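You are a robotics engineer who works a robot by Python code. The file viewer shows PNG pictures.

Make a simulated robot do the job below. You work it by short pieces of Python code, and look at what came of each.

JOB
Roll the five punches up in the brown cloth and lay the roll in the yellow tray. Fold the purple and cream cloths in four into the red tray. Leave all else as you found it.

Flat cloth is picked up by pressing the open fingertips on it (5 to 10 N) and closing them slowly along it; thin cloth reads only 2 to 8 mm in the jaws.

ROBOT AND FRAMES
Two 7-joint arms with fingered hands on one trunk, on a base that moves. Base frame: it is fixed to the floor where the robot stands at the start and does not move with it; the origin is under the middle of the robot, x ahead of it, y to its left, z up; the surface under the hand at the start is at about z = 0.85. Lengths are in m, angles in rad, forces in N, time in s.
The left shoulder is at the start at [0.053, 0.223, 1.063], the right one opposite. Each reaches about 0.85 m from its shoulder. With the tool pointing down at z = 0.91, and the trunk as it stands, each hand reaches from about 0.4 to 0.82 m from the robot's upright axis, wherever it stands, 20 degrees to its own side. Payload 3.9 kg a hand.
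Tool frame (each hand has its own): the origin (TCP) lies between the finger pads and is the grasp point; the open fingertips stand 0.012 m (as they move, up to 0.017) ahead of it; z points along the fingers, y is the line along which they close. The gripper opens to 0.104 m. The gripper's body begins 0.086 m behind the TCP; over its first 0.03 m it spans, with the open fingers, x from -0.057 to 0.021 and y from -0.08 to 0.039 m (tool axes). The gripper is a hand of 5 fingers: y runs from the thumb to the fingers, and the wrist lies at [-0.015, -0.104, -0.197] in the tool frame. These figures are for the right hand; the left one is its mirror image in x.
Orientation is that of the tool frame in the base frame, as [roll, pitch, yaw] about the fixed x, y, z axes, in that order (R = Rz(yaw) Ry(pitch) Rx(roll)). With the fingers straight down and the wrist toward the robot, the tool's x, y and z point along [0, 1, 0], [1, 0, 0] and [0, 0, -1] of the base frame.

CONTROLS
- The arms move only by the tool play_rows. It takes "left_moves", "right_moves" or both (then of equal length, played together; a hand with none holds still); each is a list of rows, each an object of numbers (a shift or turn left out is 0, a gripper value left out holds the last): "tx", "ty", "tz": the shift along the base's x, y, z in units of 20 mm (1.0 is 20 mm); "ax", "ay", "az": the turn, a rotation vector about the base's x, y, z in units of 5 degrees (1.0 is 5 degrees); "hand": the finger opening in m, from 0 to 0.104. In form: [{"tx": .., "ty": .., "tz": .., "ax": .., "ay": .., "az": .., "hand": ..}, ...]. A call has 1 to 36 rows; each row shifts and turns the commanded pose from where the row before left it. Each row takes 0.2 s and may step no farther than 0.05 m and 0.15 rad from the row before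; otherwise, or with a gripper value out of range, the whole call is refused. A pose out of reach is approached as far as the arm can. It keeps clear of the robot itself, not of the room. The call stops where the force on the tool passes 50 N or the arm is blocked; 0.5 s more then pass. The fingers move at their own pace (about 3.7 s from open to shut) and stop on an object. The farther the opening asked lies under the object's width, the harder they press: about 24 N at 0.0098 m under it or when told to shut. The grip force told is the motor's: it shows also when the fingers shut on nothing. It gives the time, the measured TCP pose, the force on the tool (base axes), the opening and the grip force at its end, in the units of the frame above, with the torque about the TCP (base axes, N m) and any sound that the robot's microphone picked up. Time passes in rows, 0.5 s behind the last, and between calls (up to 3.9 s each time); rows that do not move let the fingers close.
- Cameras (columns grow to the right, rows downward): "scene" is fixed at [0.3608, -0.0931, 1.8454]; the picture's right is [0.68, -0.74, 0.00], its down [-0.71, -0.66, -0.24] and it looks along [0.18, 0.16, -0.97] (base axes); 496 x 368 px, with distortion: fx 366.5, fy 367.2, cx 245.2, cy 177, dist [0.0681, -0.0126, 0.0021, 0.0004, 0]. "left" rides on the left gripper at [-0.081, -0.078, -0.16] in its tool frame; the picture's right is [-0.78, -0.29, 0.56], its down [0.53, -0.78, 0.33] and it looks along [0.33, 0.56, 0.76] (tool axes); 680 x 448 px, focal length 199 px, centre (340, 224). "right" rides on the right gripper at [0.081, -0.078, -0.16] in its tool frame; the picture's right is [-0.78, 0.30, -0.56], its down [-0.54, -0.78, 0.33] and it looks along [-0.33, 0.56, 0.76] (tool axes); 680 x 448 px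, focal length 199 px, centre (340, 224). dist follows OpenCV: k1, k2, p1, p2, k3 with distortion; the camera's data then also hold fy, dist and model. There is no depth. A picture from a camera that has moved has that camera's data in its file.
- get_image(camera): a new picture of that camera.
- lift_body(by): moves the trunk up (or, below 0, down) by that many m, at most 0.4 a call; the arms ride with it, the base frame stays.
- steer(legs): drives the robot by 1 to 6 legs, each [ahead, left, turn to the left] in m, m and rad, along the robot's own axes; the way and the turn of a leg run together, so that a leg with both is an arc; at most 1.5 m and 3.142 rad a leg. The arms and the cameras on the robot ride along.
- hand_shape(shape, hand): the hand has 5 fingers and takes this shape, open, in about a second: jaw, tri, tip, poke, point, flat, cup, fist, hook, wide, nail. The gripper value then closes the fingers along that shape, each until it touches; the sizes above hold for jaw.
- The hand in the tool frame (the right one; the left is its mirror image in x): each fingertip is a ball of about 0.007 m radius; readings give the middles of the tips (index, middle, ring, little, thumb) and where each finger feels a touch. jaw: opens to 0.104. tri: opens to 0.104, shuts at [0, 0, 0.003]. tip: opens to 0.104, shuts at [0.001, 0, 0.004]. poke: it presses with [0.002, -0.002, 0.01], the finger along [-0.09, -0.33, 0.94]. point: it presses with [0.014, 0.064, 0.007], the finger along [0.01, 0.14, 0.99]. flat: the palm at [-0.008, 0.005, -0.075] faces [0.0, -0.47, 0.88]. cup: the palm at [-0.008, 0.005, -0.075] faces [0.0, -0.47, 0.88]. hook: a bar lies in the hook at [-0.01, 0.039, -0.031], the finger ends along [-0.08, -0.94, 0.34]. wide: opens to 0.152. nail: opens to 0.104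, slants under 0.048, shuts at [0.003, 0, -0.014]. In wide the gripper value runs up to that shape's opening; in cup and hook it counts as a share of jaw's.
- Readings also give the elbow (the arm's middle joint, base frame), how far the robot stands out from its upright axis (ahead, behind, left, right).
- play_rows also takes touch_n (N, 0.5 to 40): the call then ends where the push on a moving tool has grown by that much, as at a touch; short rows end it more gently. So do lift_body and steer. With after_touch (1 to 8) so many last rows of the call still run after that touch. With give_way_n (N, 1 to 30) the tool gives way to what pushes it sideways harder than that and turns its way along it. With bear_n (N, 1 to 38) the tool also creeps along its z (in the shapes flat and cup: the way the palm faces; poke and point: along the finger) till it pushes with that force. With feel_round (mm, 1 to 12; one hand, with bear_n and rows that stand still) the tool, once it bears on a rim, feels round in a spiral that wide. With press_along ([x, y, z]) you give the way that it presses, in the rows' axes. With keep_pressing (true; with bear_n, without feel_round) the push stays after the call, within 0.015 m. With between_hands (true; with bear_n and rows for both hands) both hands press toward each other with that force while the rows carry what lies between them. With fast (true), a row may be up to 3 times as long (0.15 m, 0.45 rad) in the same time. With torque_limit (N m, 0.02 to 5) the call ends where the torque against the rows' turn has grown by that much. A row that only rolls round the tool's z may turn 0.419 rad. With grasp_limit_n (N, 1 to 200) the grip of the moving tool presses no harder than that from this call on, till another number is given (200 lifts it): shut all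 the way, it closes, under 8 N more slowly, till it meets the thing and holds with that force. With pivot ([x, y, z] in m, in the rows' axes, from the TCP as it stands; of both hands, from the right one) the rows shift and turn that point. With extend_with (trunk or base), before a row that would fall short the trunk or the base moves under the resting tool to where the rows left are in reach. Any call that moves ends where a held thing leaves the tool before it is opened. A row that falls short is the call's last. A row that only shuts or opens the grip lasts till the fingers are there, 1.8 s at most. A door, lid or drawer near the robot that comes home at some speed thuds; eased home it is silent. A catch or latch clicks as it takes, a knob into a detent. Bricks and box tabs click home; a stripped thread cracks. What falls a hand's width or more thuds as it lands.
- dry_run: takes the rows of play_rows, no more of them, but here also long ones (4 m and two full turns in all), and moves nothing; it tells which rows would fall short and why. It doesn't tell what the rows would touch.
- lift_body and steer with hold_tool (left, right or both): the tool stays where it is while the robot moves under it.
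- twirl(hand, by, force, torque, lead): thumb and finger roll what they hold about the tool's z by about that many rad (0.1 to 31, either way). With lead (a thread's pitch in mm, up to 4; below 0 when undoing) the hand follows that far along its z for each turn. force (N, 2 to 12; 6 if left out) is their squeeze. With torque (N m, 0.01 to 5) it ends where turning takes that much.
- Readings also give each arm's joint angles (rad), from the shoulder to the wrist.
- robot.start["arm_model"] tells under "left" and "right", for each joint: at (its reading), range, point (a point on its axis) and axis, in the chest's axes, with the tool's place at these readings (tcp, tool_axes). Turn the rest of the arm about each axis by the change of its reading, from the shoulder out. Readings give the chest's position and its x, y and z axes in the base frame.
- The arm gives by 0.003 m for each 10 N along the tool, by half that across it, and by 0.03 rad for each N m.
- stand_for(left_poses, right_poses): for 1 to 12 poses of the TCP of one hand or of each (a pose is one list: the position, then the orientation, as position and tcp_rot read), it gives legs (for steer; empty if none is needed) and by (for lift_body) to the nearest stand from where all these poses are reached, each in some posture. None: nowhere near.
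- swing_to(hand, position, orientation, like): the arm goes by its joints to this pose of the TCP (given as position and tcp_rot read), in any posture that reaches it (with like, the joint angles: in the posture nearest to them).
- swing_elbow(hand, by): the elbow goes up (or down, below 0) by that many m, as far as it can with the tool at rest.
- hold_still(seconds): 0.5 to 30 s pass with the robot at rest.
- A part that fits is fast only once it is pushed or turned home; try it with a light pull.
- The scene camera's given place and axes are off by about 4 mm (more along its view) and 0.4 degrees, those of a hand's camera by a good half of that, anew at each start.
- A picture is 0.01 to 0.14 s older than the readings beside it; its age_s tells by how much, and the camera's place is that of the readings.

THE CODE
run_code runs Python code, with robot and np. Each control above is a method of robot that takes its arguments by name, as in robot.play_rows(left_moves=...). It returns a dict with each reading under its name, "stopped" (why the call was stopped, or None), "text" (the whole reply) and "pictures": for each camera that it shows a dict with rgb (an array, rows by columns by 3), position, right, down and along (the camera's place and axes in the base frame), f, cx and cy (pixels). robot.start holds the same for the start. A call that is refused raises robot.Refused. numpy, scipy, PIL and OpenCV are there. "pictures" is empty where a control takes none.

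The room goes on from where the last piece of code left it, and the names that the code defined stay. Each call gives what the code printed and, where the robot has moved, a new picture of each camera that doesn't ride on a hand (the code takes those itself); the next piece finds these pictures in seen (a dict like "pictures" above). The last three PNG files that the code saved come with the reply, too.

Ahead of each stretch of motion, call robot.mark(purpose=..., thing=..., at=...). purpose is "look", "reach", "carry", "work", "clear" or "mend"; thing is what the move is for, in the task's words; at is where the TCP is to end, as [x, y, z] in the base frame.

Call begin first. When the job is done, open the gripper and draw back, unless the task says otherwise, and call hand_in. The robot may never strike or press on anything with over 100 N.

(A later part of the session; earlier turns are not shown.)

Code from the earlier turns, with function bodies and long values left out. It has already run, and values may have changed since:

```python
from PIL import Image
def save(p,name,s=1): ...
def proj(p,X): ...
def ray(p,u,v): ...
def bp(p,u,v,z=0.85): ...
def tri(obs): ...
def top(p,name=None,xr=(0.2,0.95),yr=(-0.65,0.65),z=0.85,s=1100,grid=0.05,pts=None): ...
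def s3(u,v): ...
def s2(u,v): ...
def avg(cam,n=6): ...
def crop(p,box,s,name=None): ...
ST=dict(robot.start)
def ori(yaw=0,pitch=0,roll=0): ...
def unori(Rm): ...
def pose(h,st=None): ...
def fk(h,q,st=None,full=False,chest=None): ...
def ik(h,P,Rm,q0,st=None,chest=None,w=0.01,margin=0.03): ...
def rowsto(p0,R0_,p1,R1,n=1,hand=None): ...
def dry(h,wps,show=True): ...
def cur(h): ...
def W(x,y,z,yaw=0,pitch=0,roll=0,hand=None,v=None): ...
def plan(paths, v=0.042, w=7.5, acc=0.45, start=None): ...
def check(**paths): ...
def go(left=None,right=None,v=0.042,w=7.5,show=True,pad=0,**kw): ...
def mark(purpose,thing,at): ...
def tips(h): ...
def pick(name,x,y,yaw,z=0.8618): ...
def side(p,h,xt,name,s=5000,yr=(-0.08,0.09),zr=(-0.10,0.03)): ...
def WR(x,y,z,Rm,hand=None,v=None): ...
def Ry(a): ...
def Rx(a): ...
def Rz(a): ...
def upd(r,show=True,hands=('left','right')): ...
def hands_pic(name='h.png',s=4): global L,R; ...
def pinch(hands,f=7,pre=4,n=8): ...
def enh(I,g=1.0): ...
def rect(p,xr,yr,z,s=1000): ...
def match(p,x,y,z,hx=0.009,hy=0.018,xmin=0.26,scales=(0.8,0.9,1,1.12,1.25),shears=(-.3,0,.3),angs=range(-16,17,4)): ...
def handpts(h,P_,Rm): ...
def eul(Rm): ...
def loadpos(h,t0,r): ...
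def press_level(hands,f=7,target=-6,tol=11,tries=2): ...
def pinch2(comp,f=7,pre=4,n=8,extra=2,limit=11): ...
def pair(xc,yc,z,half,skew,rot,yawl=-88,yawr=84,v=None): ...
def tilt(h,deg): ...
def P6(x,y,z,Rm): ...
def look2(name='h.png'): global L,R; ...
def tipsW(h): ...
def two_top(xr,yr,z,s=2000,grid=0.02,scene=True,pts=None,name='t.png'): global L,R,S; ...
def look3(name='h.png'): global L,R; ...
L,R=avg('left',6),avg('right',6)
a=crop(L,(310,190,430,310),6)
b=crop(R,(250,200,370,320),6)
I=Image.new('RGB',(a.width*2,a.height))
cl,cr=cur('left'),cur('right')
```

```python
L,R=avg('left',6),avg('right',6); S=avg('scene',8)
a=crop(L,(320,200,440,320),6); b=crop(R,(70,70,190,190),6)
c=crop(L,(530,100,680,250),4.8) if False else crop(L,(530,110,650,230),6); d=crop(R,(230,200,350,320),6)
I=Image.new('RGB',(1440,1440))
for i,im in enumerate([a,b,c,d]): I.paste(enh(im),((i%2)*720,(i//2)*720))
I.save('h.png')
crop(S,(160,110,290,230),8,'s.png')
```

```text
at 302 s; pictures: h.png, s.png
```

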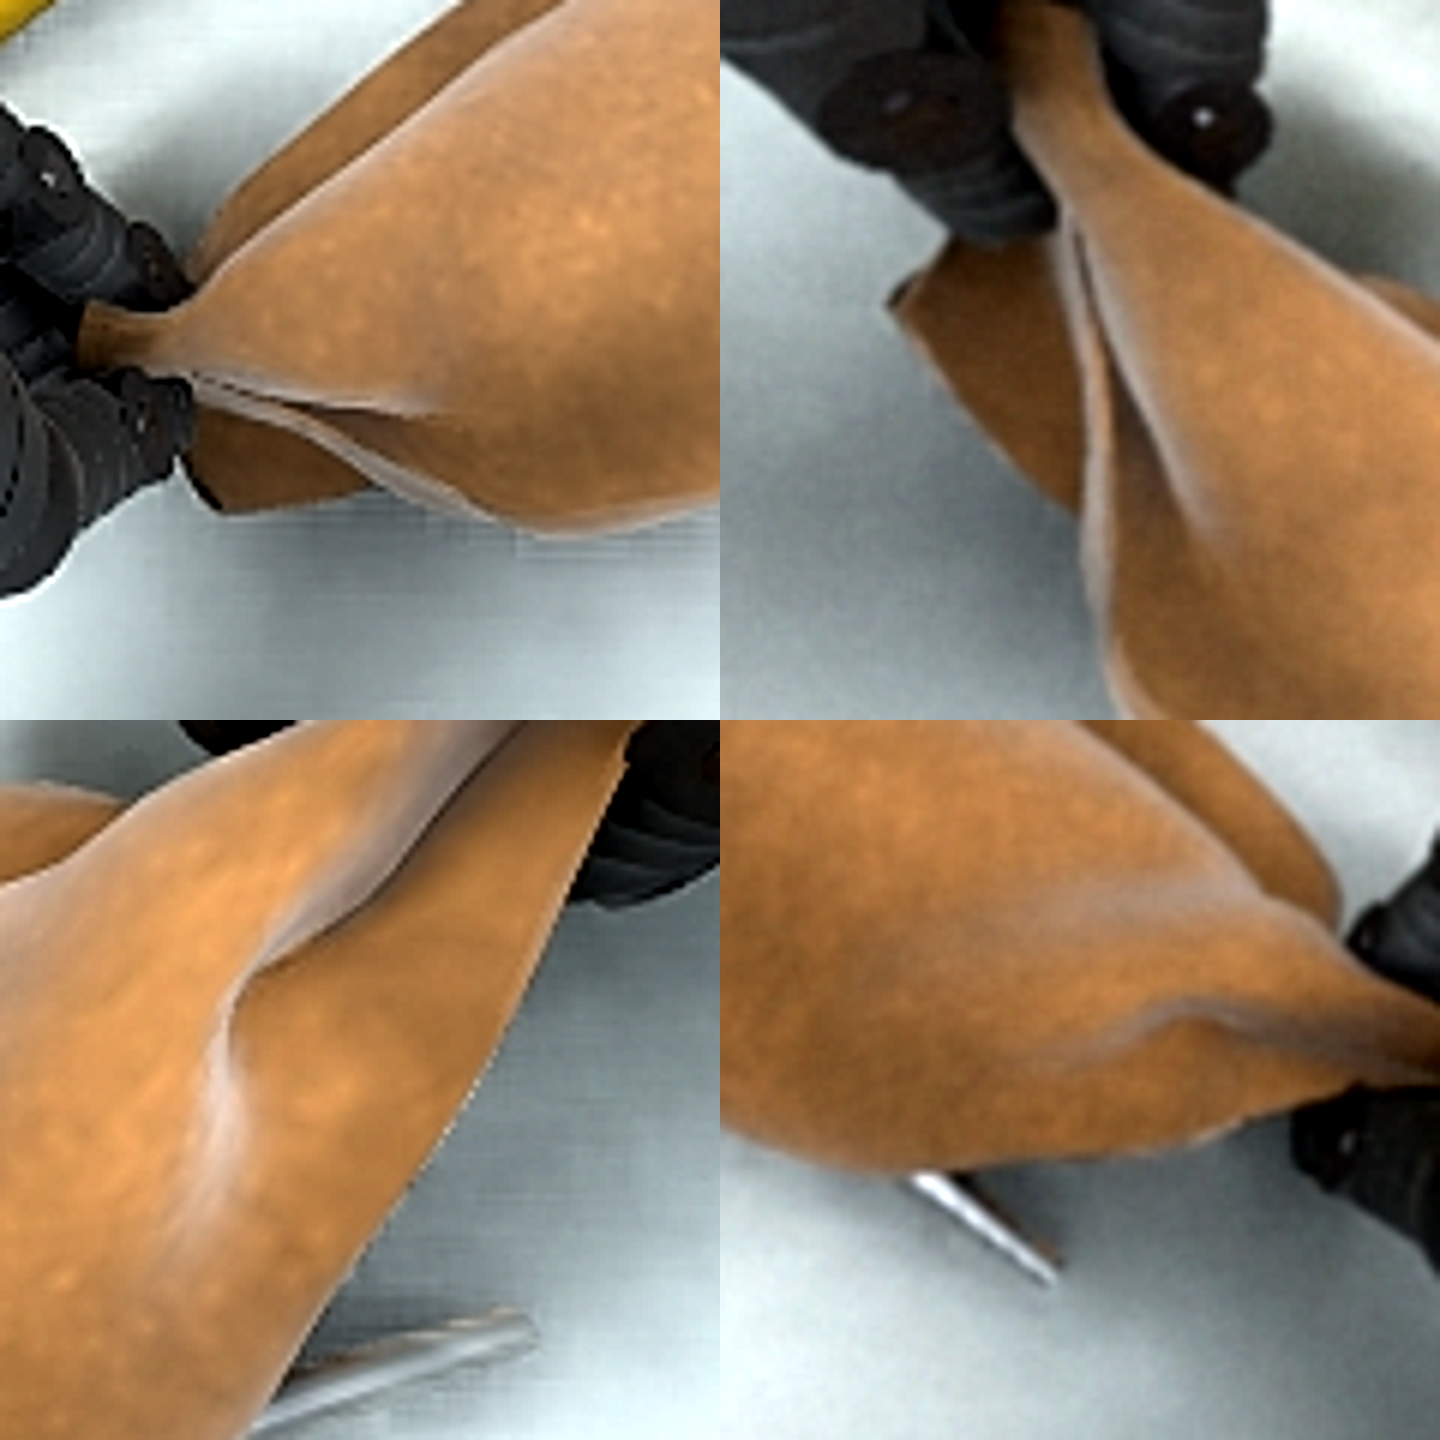

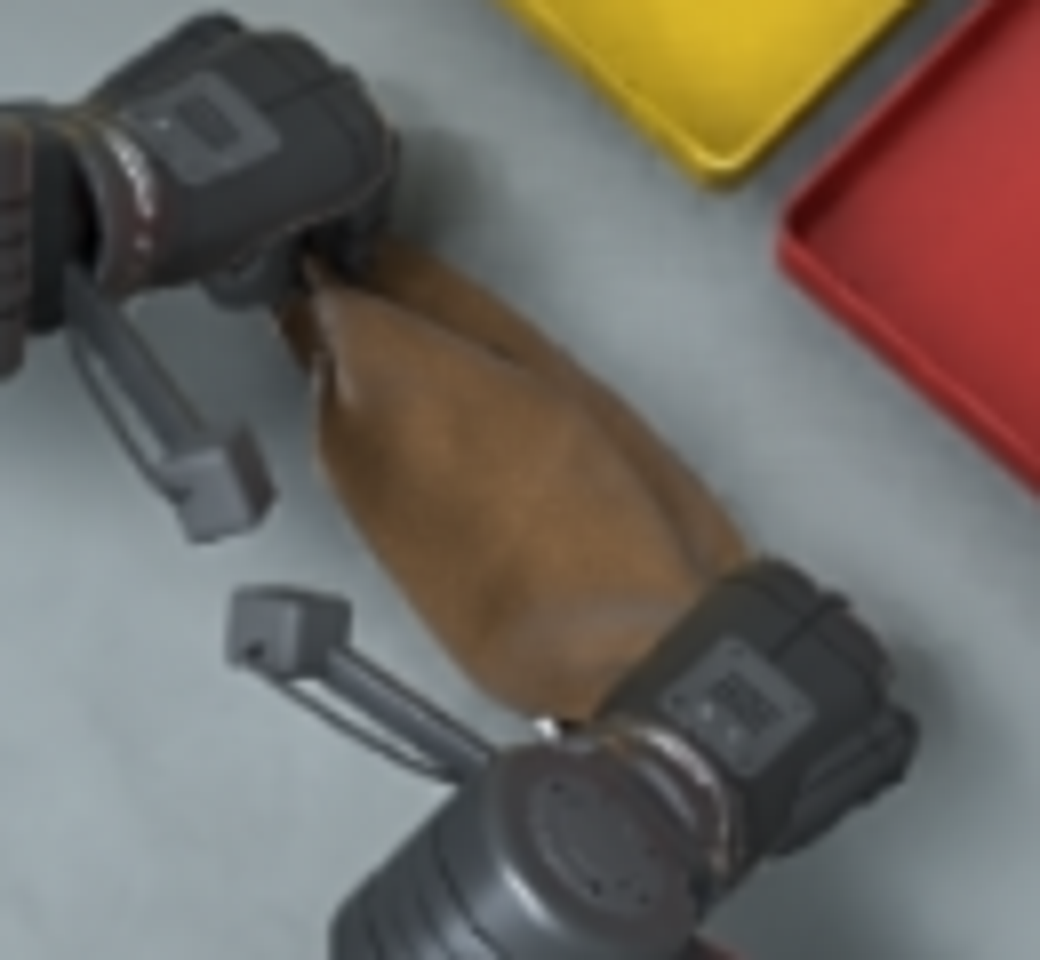

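```python
print(tri([(L,619.2,210.8),(R,286.3,293)]))
print(tri([(L,356.7,285.5),(R,98,120.5)]))
print(tri([(L,320+545/6,200+535/6),(R,70+(1115-720)/6,70+700/6)]))
print(tri([(L,530+265/6,110+(1410-720)/6),(R,230+(935-720)/6,200+(1175-720)/6)]))
S=avg('scene',6)
top(S,'ts.png',(0.60,0.86),(0.10,0.54),0.885,2500,0.02)
```

```text
(array([0.46407328, 0.02724999, 0.84683986]), [array([-1.4, -3.7]), array([-2.2,  1.8])])
(array([0.51022039, 0.22975566, 0.86442634]), [array([-0.2, -2.9]), array([-5.2,  0.9])])
(array([0.48244694, 0.18229841, 0.85611389]), [array([-0.5, -3. ]), array([-4.2,  1.4])])
(array([0.46730016, 0.05640501, 0.85875288]), [array([-1.2, -3.3]), array([-2.2,  1.7])])
at 302 s; pictures: ts.png
```

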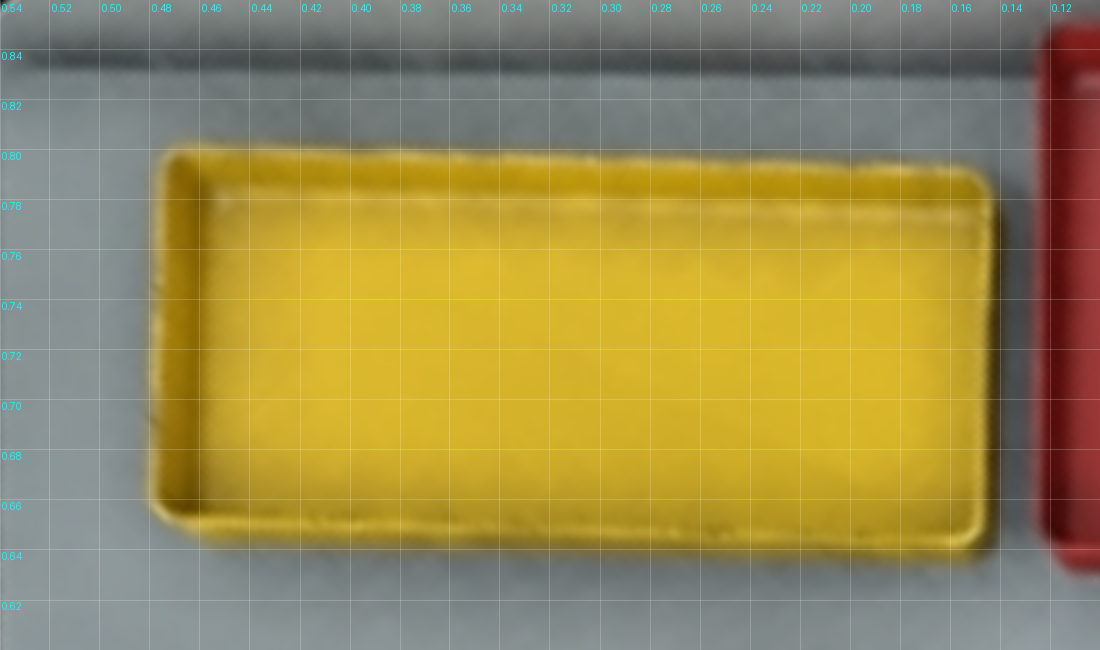

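```python
cl,cr=cur('left'),cur('right')
mark('carry','roll of brown cloth',[0.521,0.2175,0.922])
r=go([W(cl[0],cl[1]+0.002,0.922,cl[3],0,0,v=0.007)],[W(cr[0],cr[1]-0.002,0.922,cr[3],0,0)],pad=2)
print(ST.get('left_mean force'),ST.get('right_mean force'),ST['left_fingertips'],ST['right_fingertips'])
def look4(name='h.png',n=1):
    global L,R
    L,R=avg('left',n),avg('right',n)
    a=crop(L,(300,80,680,350),3); b=crop(R,(20,60,400,330),3)
    I=Image.new('RGB',(a.width,a.height*2)); I.paste(enh(a),(0,0)); I.paste(enh(b),(0,a.height)); I.save(name)
look4()
```

```text
t=303.0 left [0.5225 0.2194 0.9214] [-2.9 -0.1  0. ] F [-0.2, -2.1, -3.0] gap 0.0 grip 19.5 []
 t=303.0 right [0.5013 0.0096 0.9214] [1.  0.1 0. ] F [0.0, 2.4, -3.7] gap 0.0 grip 19.8 []
[-0.25, -1.99, -3.01] [0.01, 2.24, -3.5] [[-0.0084, 0.0069, 0.0045], [0.0102, -0.0026, 0.0029], [0.0272, -0.0007, 0.0003], [0.0424, 0.0408, -0.0116], [-0.0006, -0.004, 0.0012]] [[0.0068, 0.0092, 0.0042], [-0.011, 0.0058, 0.0039], [-0.028, 0.0011, -0.0003], [-0.0432, 0.0021, -0.0121], [0.0015, -0.0073, 0.0033]]
at 304 s; pictures: scene, h.png
```

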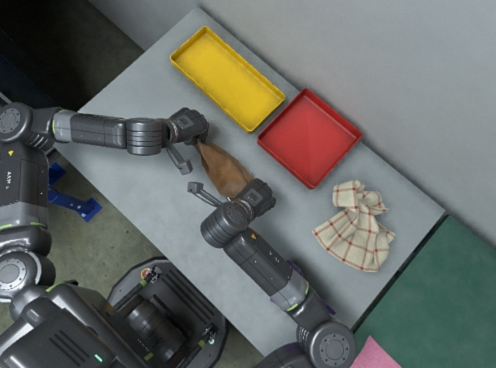

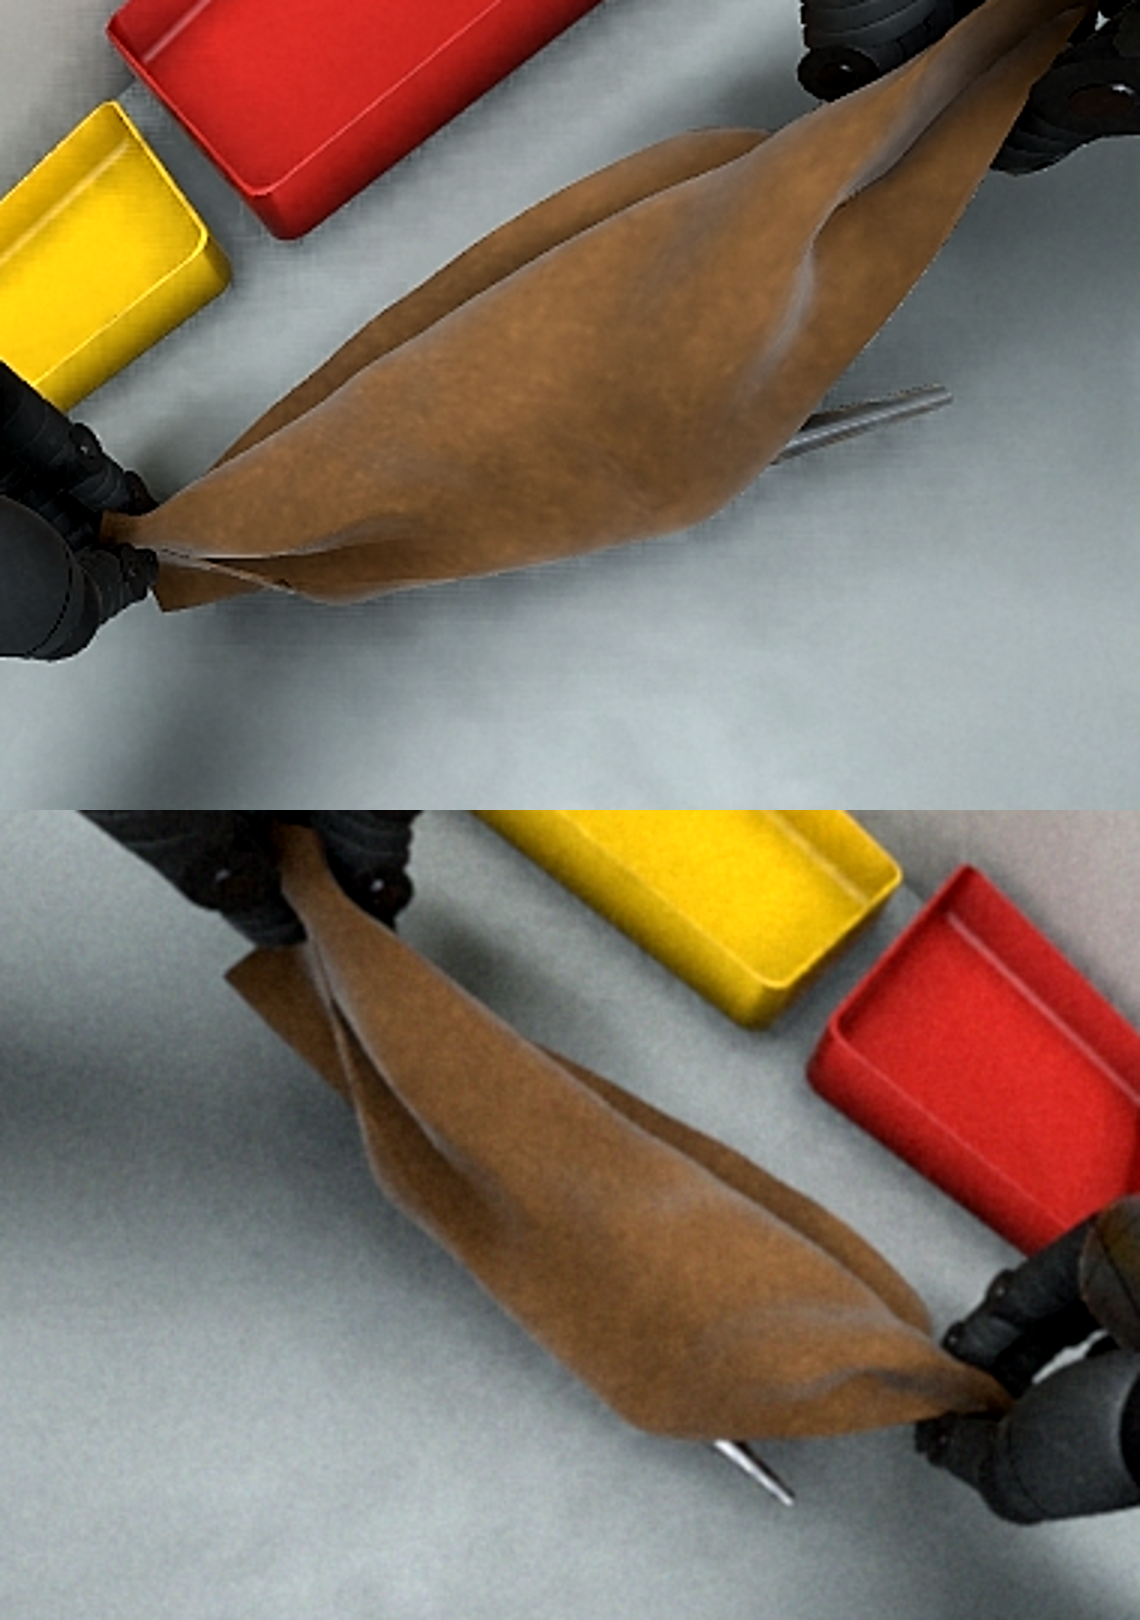

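```python
cl,cr=cur('left'),cur('right')
mark('carry','roll of brown cloth',[0.53,0.419,0.935])
r=go([W(cl[0]+0.005,cl[1],0.935,cl[3],0,0,v=0.012)],[W(cr[0]+0.012,cr[1],0.935,cr[3],0,0)],show=False)
r=robot.steer(legs=[[0,0.2,0]]); upd(r)
print(r['stopped'],ST['robot x, y, heading'],ST['left_fingertips'],ST['right_fingertips'])
look4()
```

```text
t=306.9 left [0.5256 0.4242 0.9345] [-2.7  0.4 -0.1] F [0.0, -2.5, -3.8] gap 0.0 grip 20.0 []
 t=306.9 right [0.5129 0.2144 0.9344] [ 1.3  0.1 -0.1] F [-0.2, 3.1, -3.6] gap 0.0 grip 19.7 []
None [0.0025, 0.2021, 0.007] [[-0.0084, 0.0069, 0.0045], [0.0102, -0.0026, 0.0029], [0.0272, -0.0007, 0.0003], [0.0424, 0.0408, -0.0116], [-0.0006, -0.004, 0.0012]] [[0.0068, 0.0092, 0.0042], [-0.011, 0.0058, 0.0039], [-0.028, 0.0011, -0.0003], [-0.0432, 0.0021, -0.0121], [0.0015, -0.0073, 0.0033]]
at 308 s; pictures: scene, h.png
```

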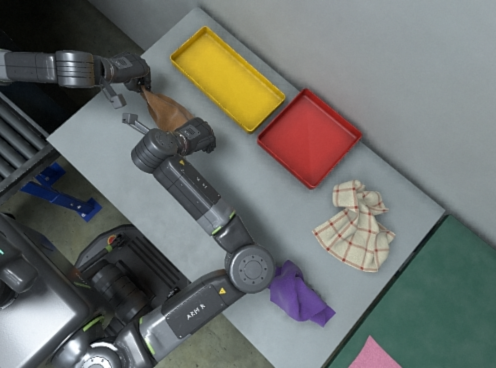

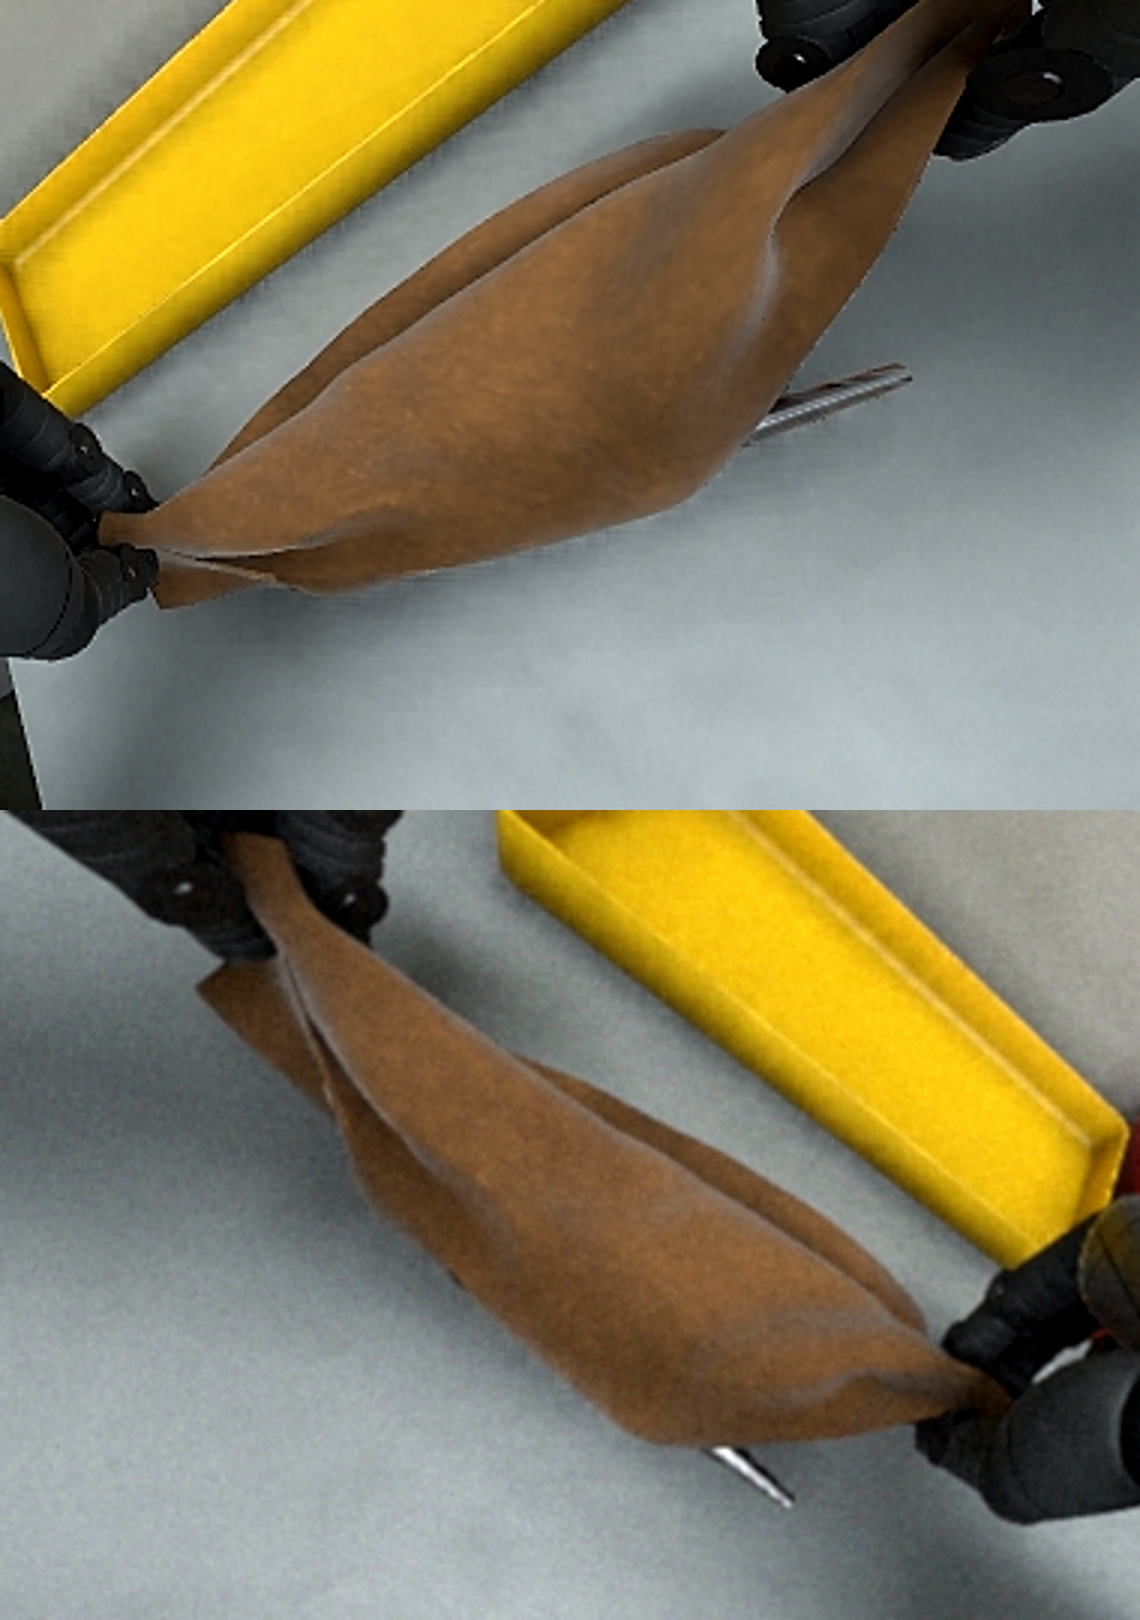

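```python
print(tri([(L,300+910/3,80+372/3),(R,20+792/3,60+(1503-810)/3)]))
print(tri([(L,300+160/3,80+607/3),(R,20+198/3,60+(988-810)/3)]))
print(tri([(L,300+690/3,80+503/3),(R,20+640/3,60+(1440-810)/3)]))
ims=[top(p,None,(0.44,0.86),(0.10,0.54),0.885,1700,0.02) for p in (L,R)]
I=Image.new('RGB',(ims[0].width*2,ims[0].height)); I.paste(ims[0],(0,0)); I.paste(ims[1],(ims[0].width,0)); I.save('t.png')
```

```text
(array([0.47672908, 0.23163254, 0.8764749 ]), [array([-2. , -3.3]), array([-2.,  2.])])
(array([0.52139702, 0.44249531, 0.88753311]), [array([-0.4, -1.7]), array([-3.,  1.])])
(array([0.47368642, 0.28547559, 0.87077345]), [array([-1.6, -3.2]), array([-2.6,  2.1])])
at 308 s; pictures: t.png
```

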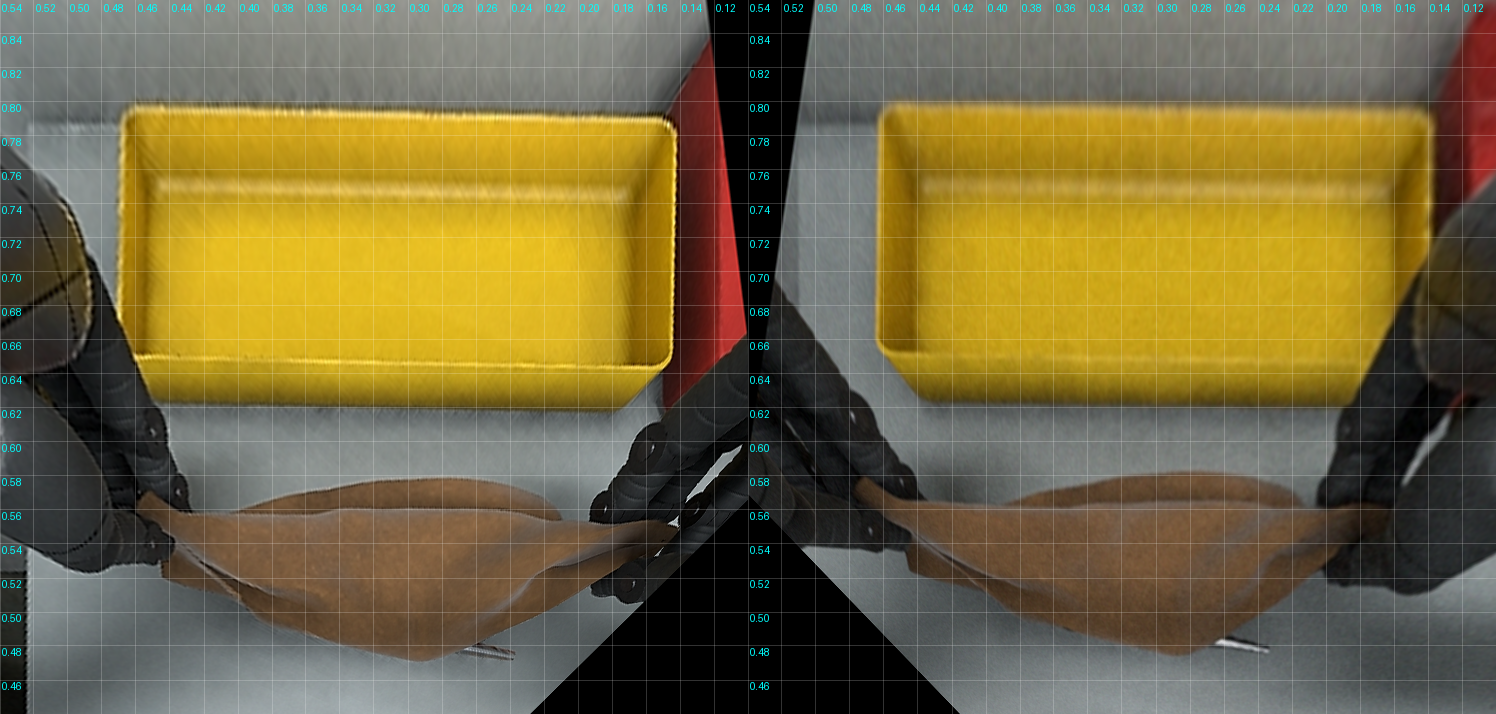

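```python
pl=[W(0.56,0.421,0.972,-3,0,0),W(0.68,0.415,0.982,-3,0,0),W(0.738,0.4135,0.965,-3,0,0,v=0.03),W(0.741,0.4135,0.914,-3,0,0,v=0.012)]
pr=[W(0.549,0.211,0.972,1,0,0),W(0.673,0.205,0.982,1,0,0),W(0.734,0.2035,0.965,1,0,0),W(0.737,0.2035,0.914,1,0,0)]
if check(left=pl,right=pr):
    mark('carry','roll of brown cloth',[0.741,0.4135,0.914])
    r=go(pl,pr,v=0.032,pad=2)
    print(ST.get('left_mean force'),ST.get('right_mean force'))
    look4()
```

```text
13 rows: every row is in reach
 t=311.7 left [0.7412 0.4123 0.9142] [-3.3  0.   0.2] F [0.0, -1.3, -1.5] gap 0.0 grip 19.8 []
 t=311.7 right [0.738  0.2029 0.9135] [ 1.2  0.1 -0. ] F [-0.2, 1.4, -2.3] gap 0.0 grip 20.1 []
[0.05, -1.19, -1.85] [-0.09, 1.72, -2.51]
at 312 s; pictures: scene, h.png
```

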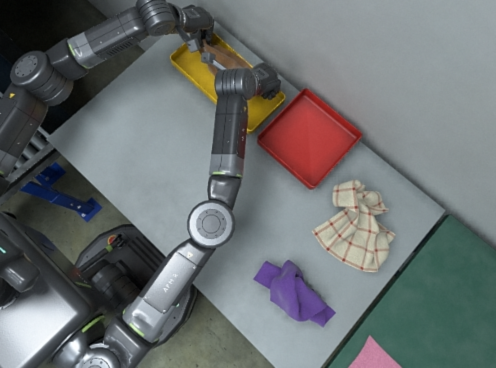

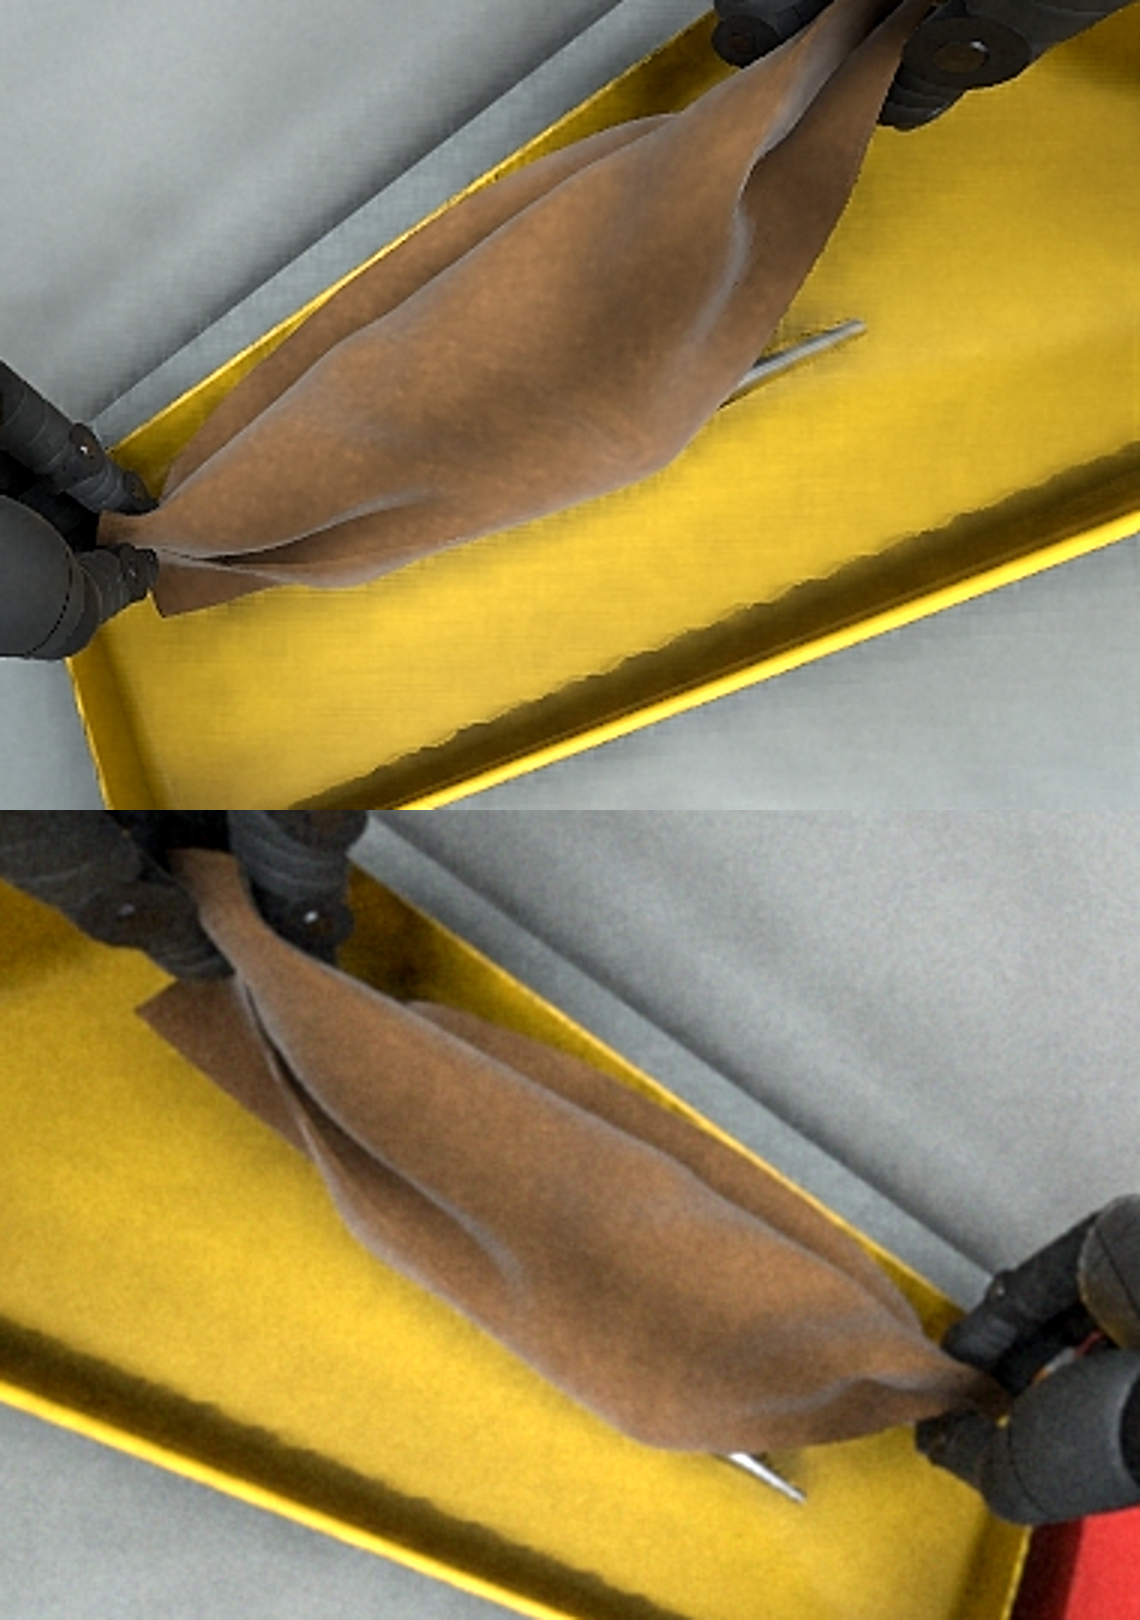

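```python
pl=[W(0.725,0.4125,0.904,-3,0,0,v=0.012),W(0.703,0.412,0.884,-3,0,0,v=0.012)]
pr=[W(0.721,0.203,0.904,1,0,0),W(0.698,0.2015,0.884,1,0,0)]
mark('carry','roll of brown cloth',[0.703,0.412,0.884])
r=go(pl,pr,touch_n=7)
look4(n=2)
```

```text
t=314.7 left [0.7024 0.4123 0.8836] [-2.7  0.1  0.1] F [0.7, -0.3, 0.2] gap 0.0 grip 19.9 []
 t=314.7 right [0.6969 0.2015 0.8848] [ 0.7 -0.   0. ] F [0.4, 1.0, 0.5] gap 0.0 grip 19.8 []
at 315 s; pictures: scene, h.png
```

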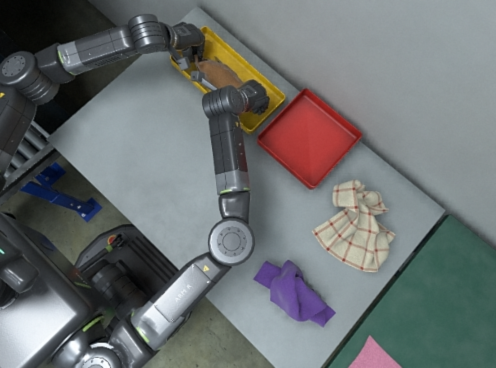

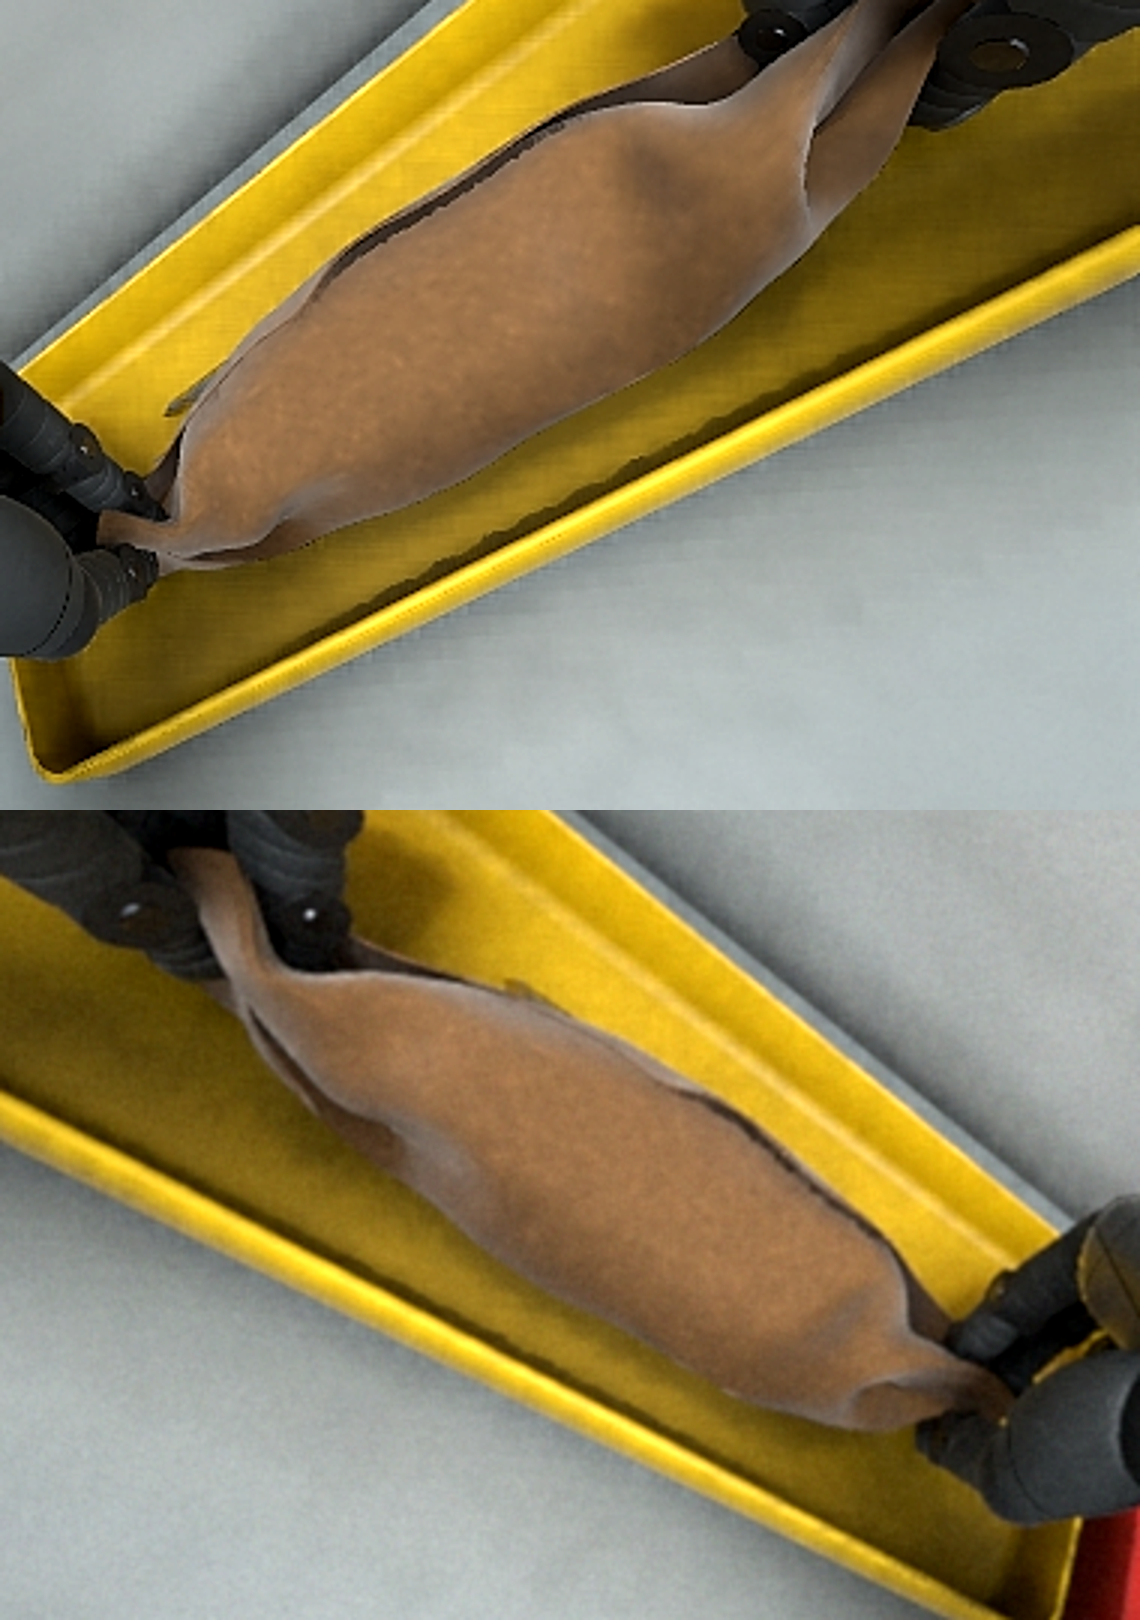

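```python
cl,cr=cur('left'),cur('right')
pl=[W(0.706,0.4125,0.886,-3,0,0,hand=0.045,v=0.0006),W(0.706,0.4125,0.91,-3,0,0,v=0.012),W(0.69,0.41,0.945,-3,0,0)]
pr=[W(0.701,0.2015,0.887,1,0,0,hand=0.045),W(0.701,0.2015,0.91,1,0,0),W(0.685,0.198,0.945,1,0,0)]
mark('clear','roll of brown cloth',[0.69,0.41,0.945])
r=go(pl,pr)
look4(n=3)
two_top((0.62,0.82),(0.12,0.49),0.86,s=2000,pts=[])
```

```text
t=318.9 left [0.6902 0.41   0.945 ] [-3.3 -0.2 -0.4] F [0.2, -0.1, -0.3] gap 0.0445 grip 0.1 []
 t=318.9 right [0.685  0.1974 0.9444] [ 1.1 -0.   0. ] F [0.1, 0.1, 0.1] gap 0.0441 grip 0.1 []
at 319 s; pictures: scene, h.png, t.png
```

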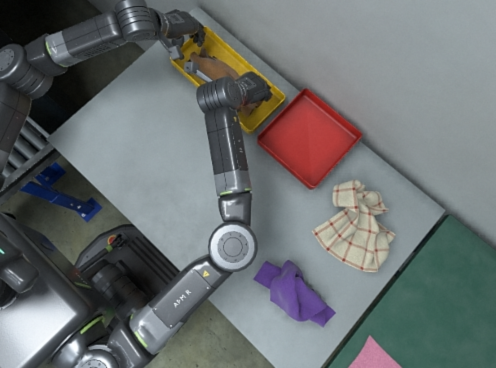

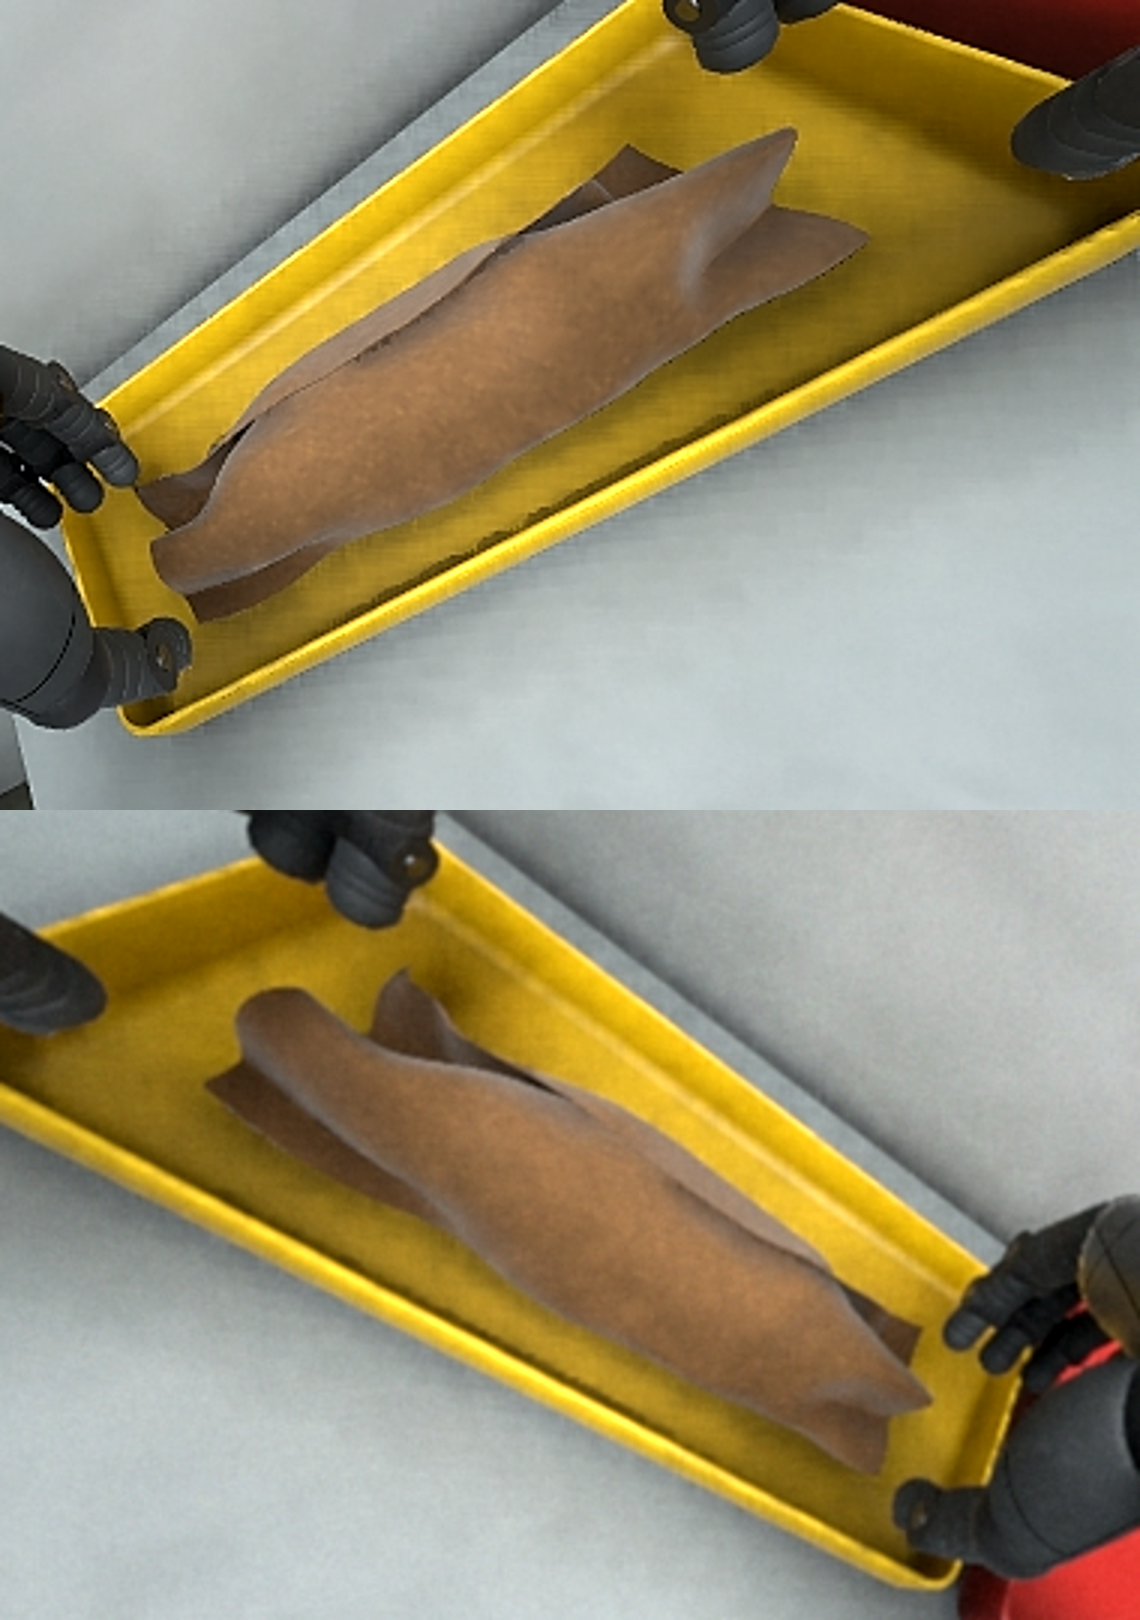

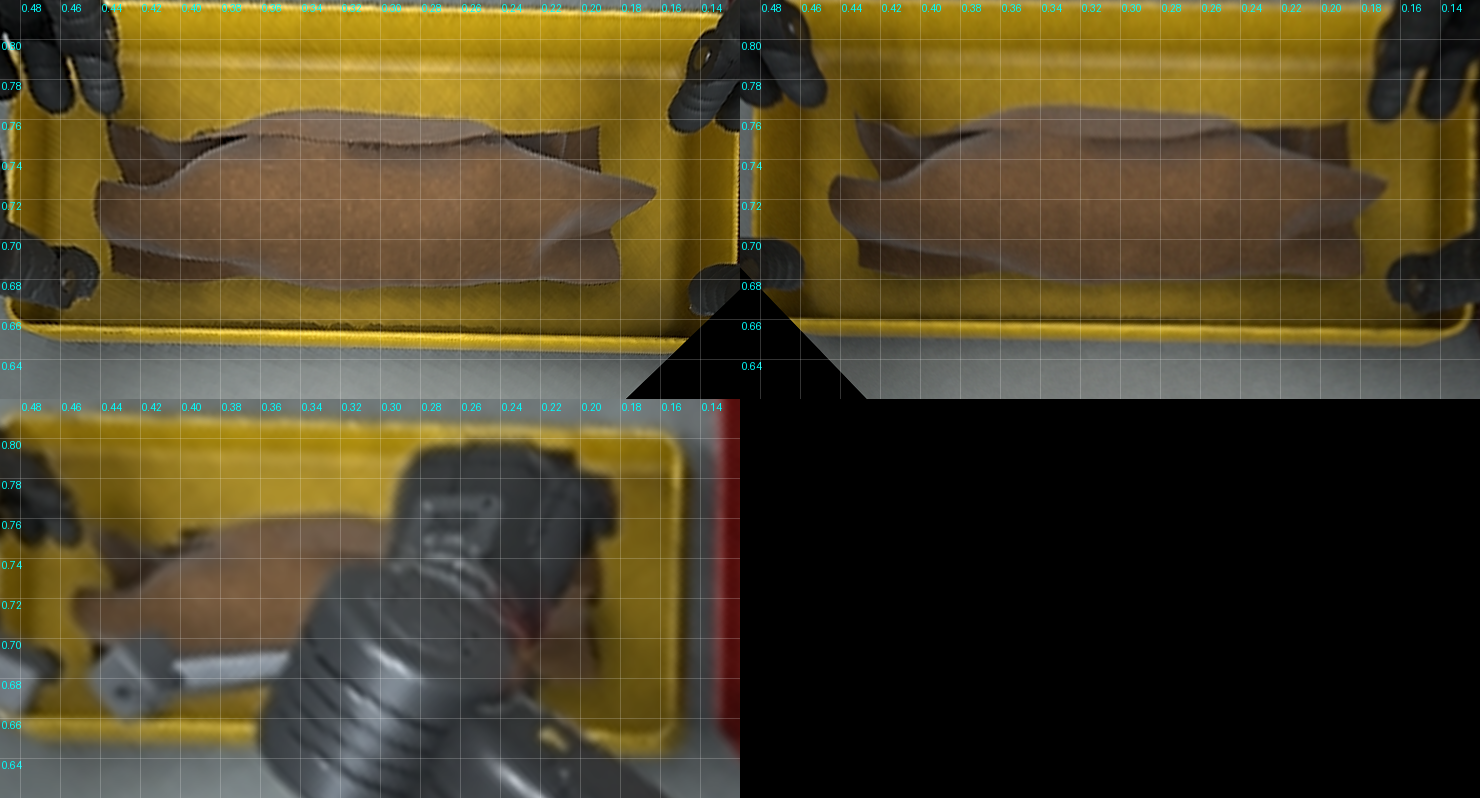

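```python
L,R=avg('left',10),avg('right',10); S=avg('scene',8)
a=crop(L,(330,100,600,300),5); b=crop(R,(70,95,340,295),5)
enh(a).save('l.png'); enh(b).save('r.png')
```

```text
at 319 s; pictures: l.png, r.png
```

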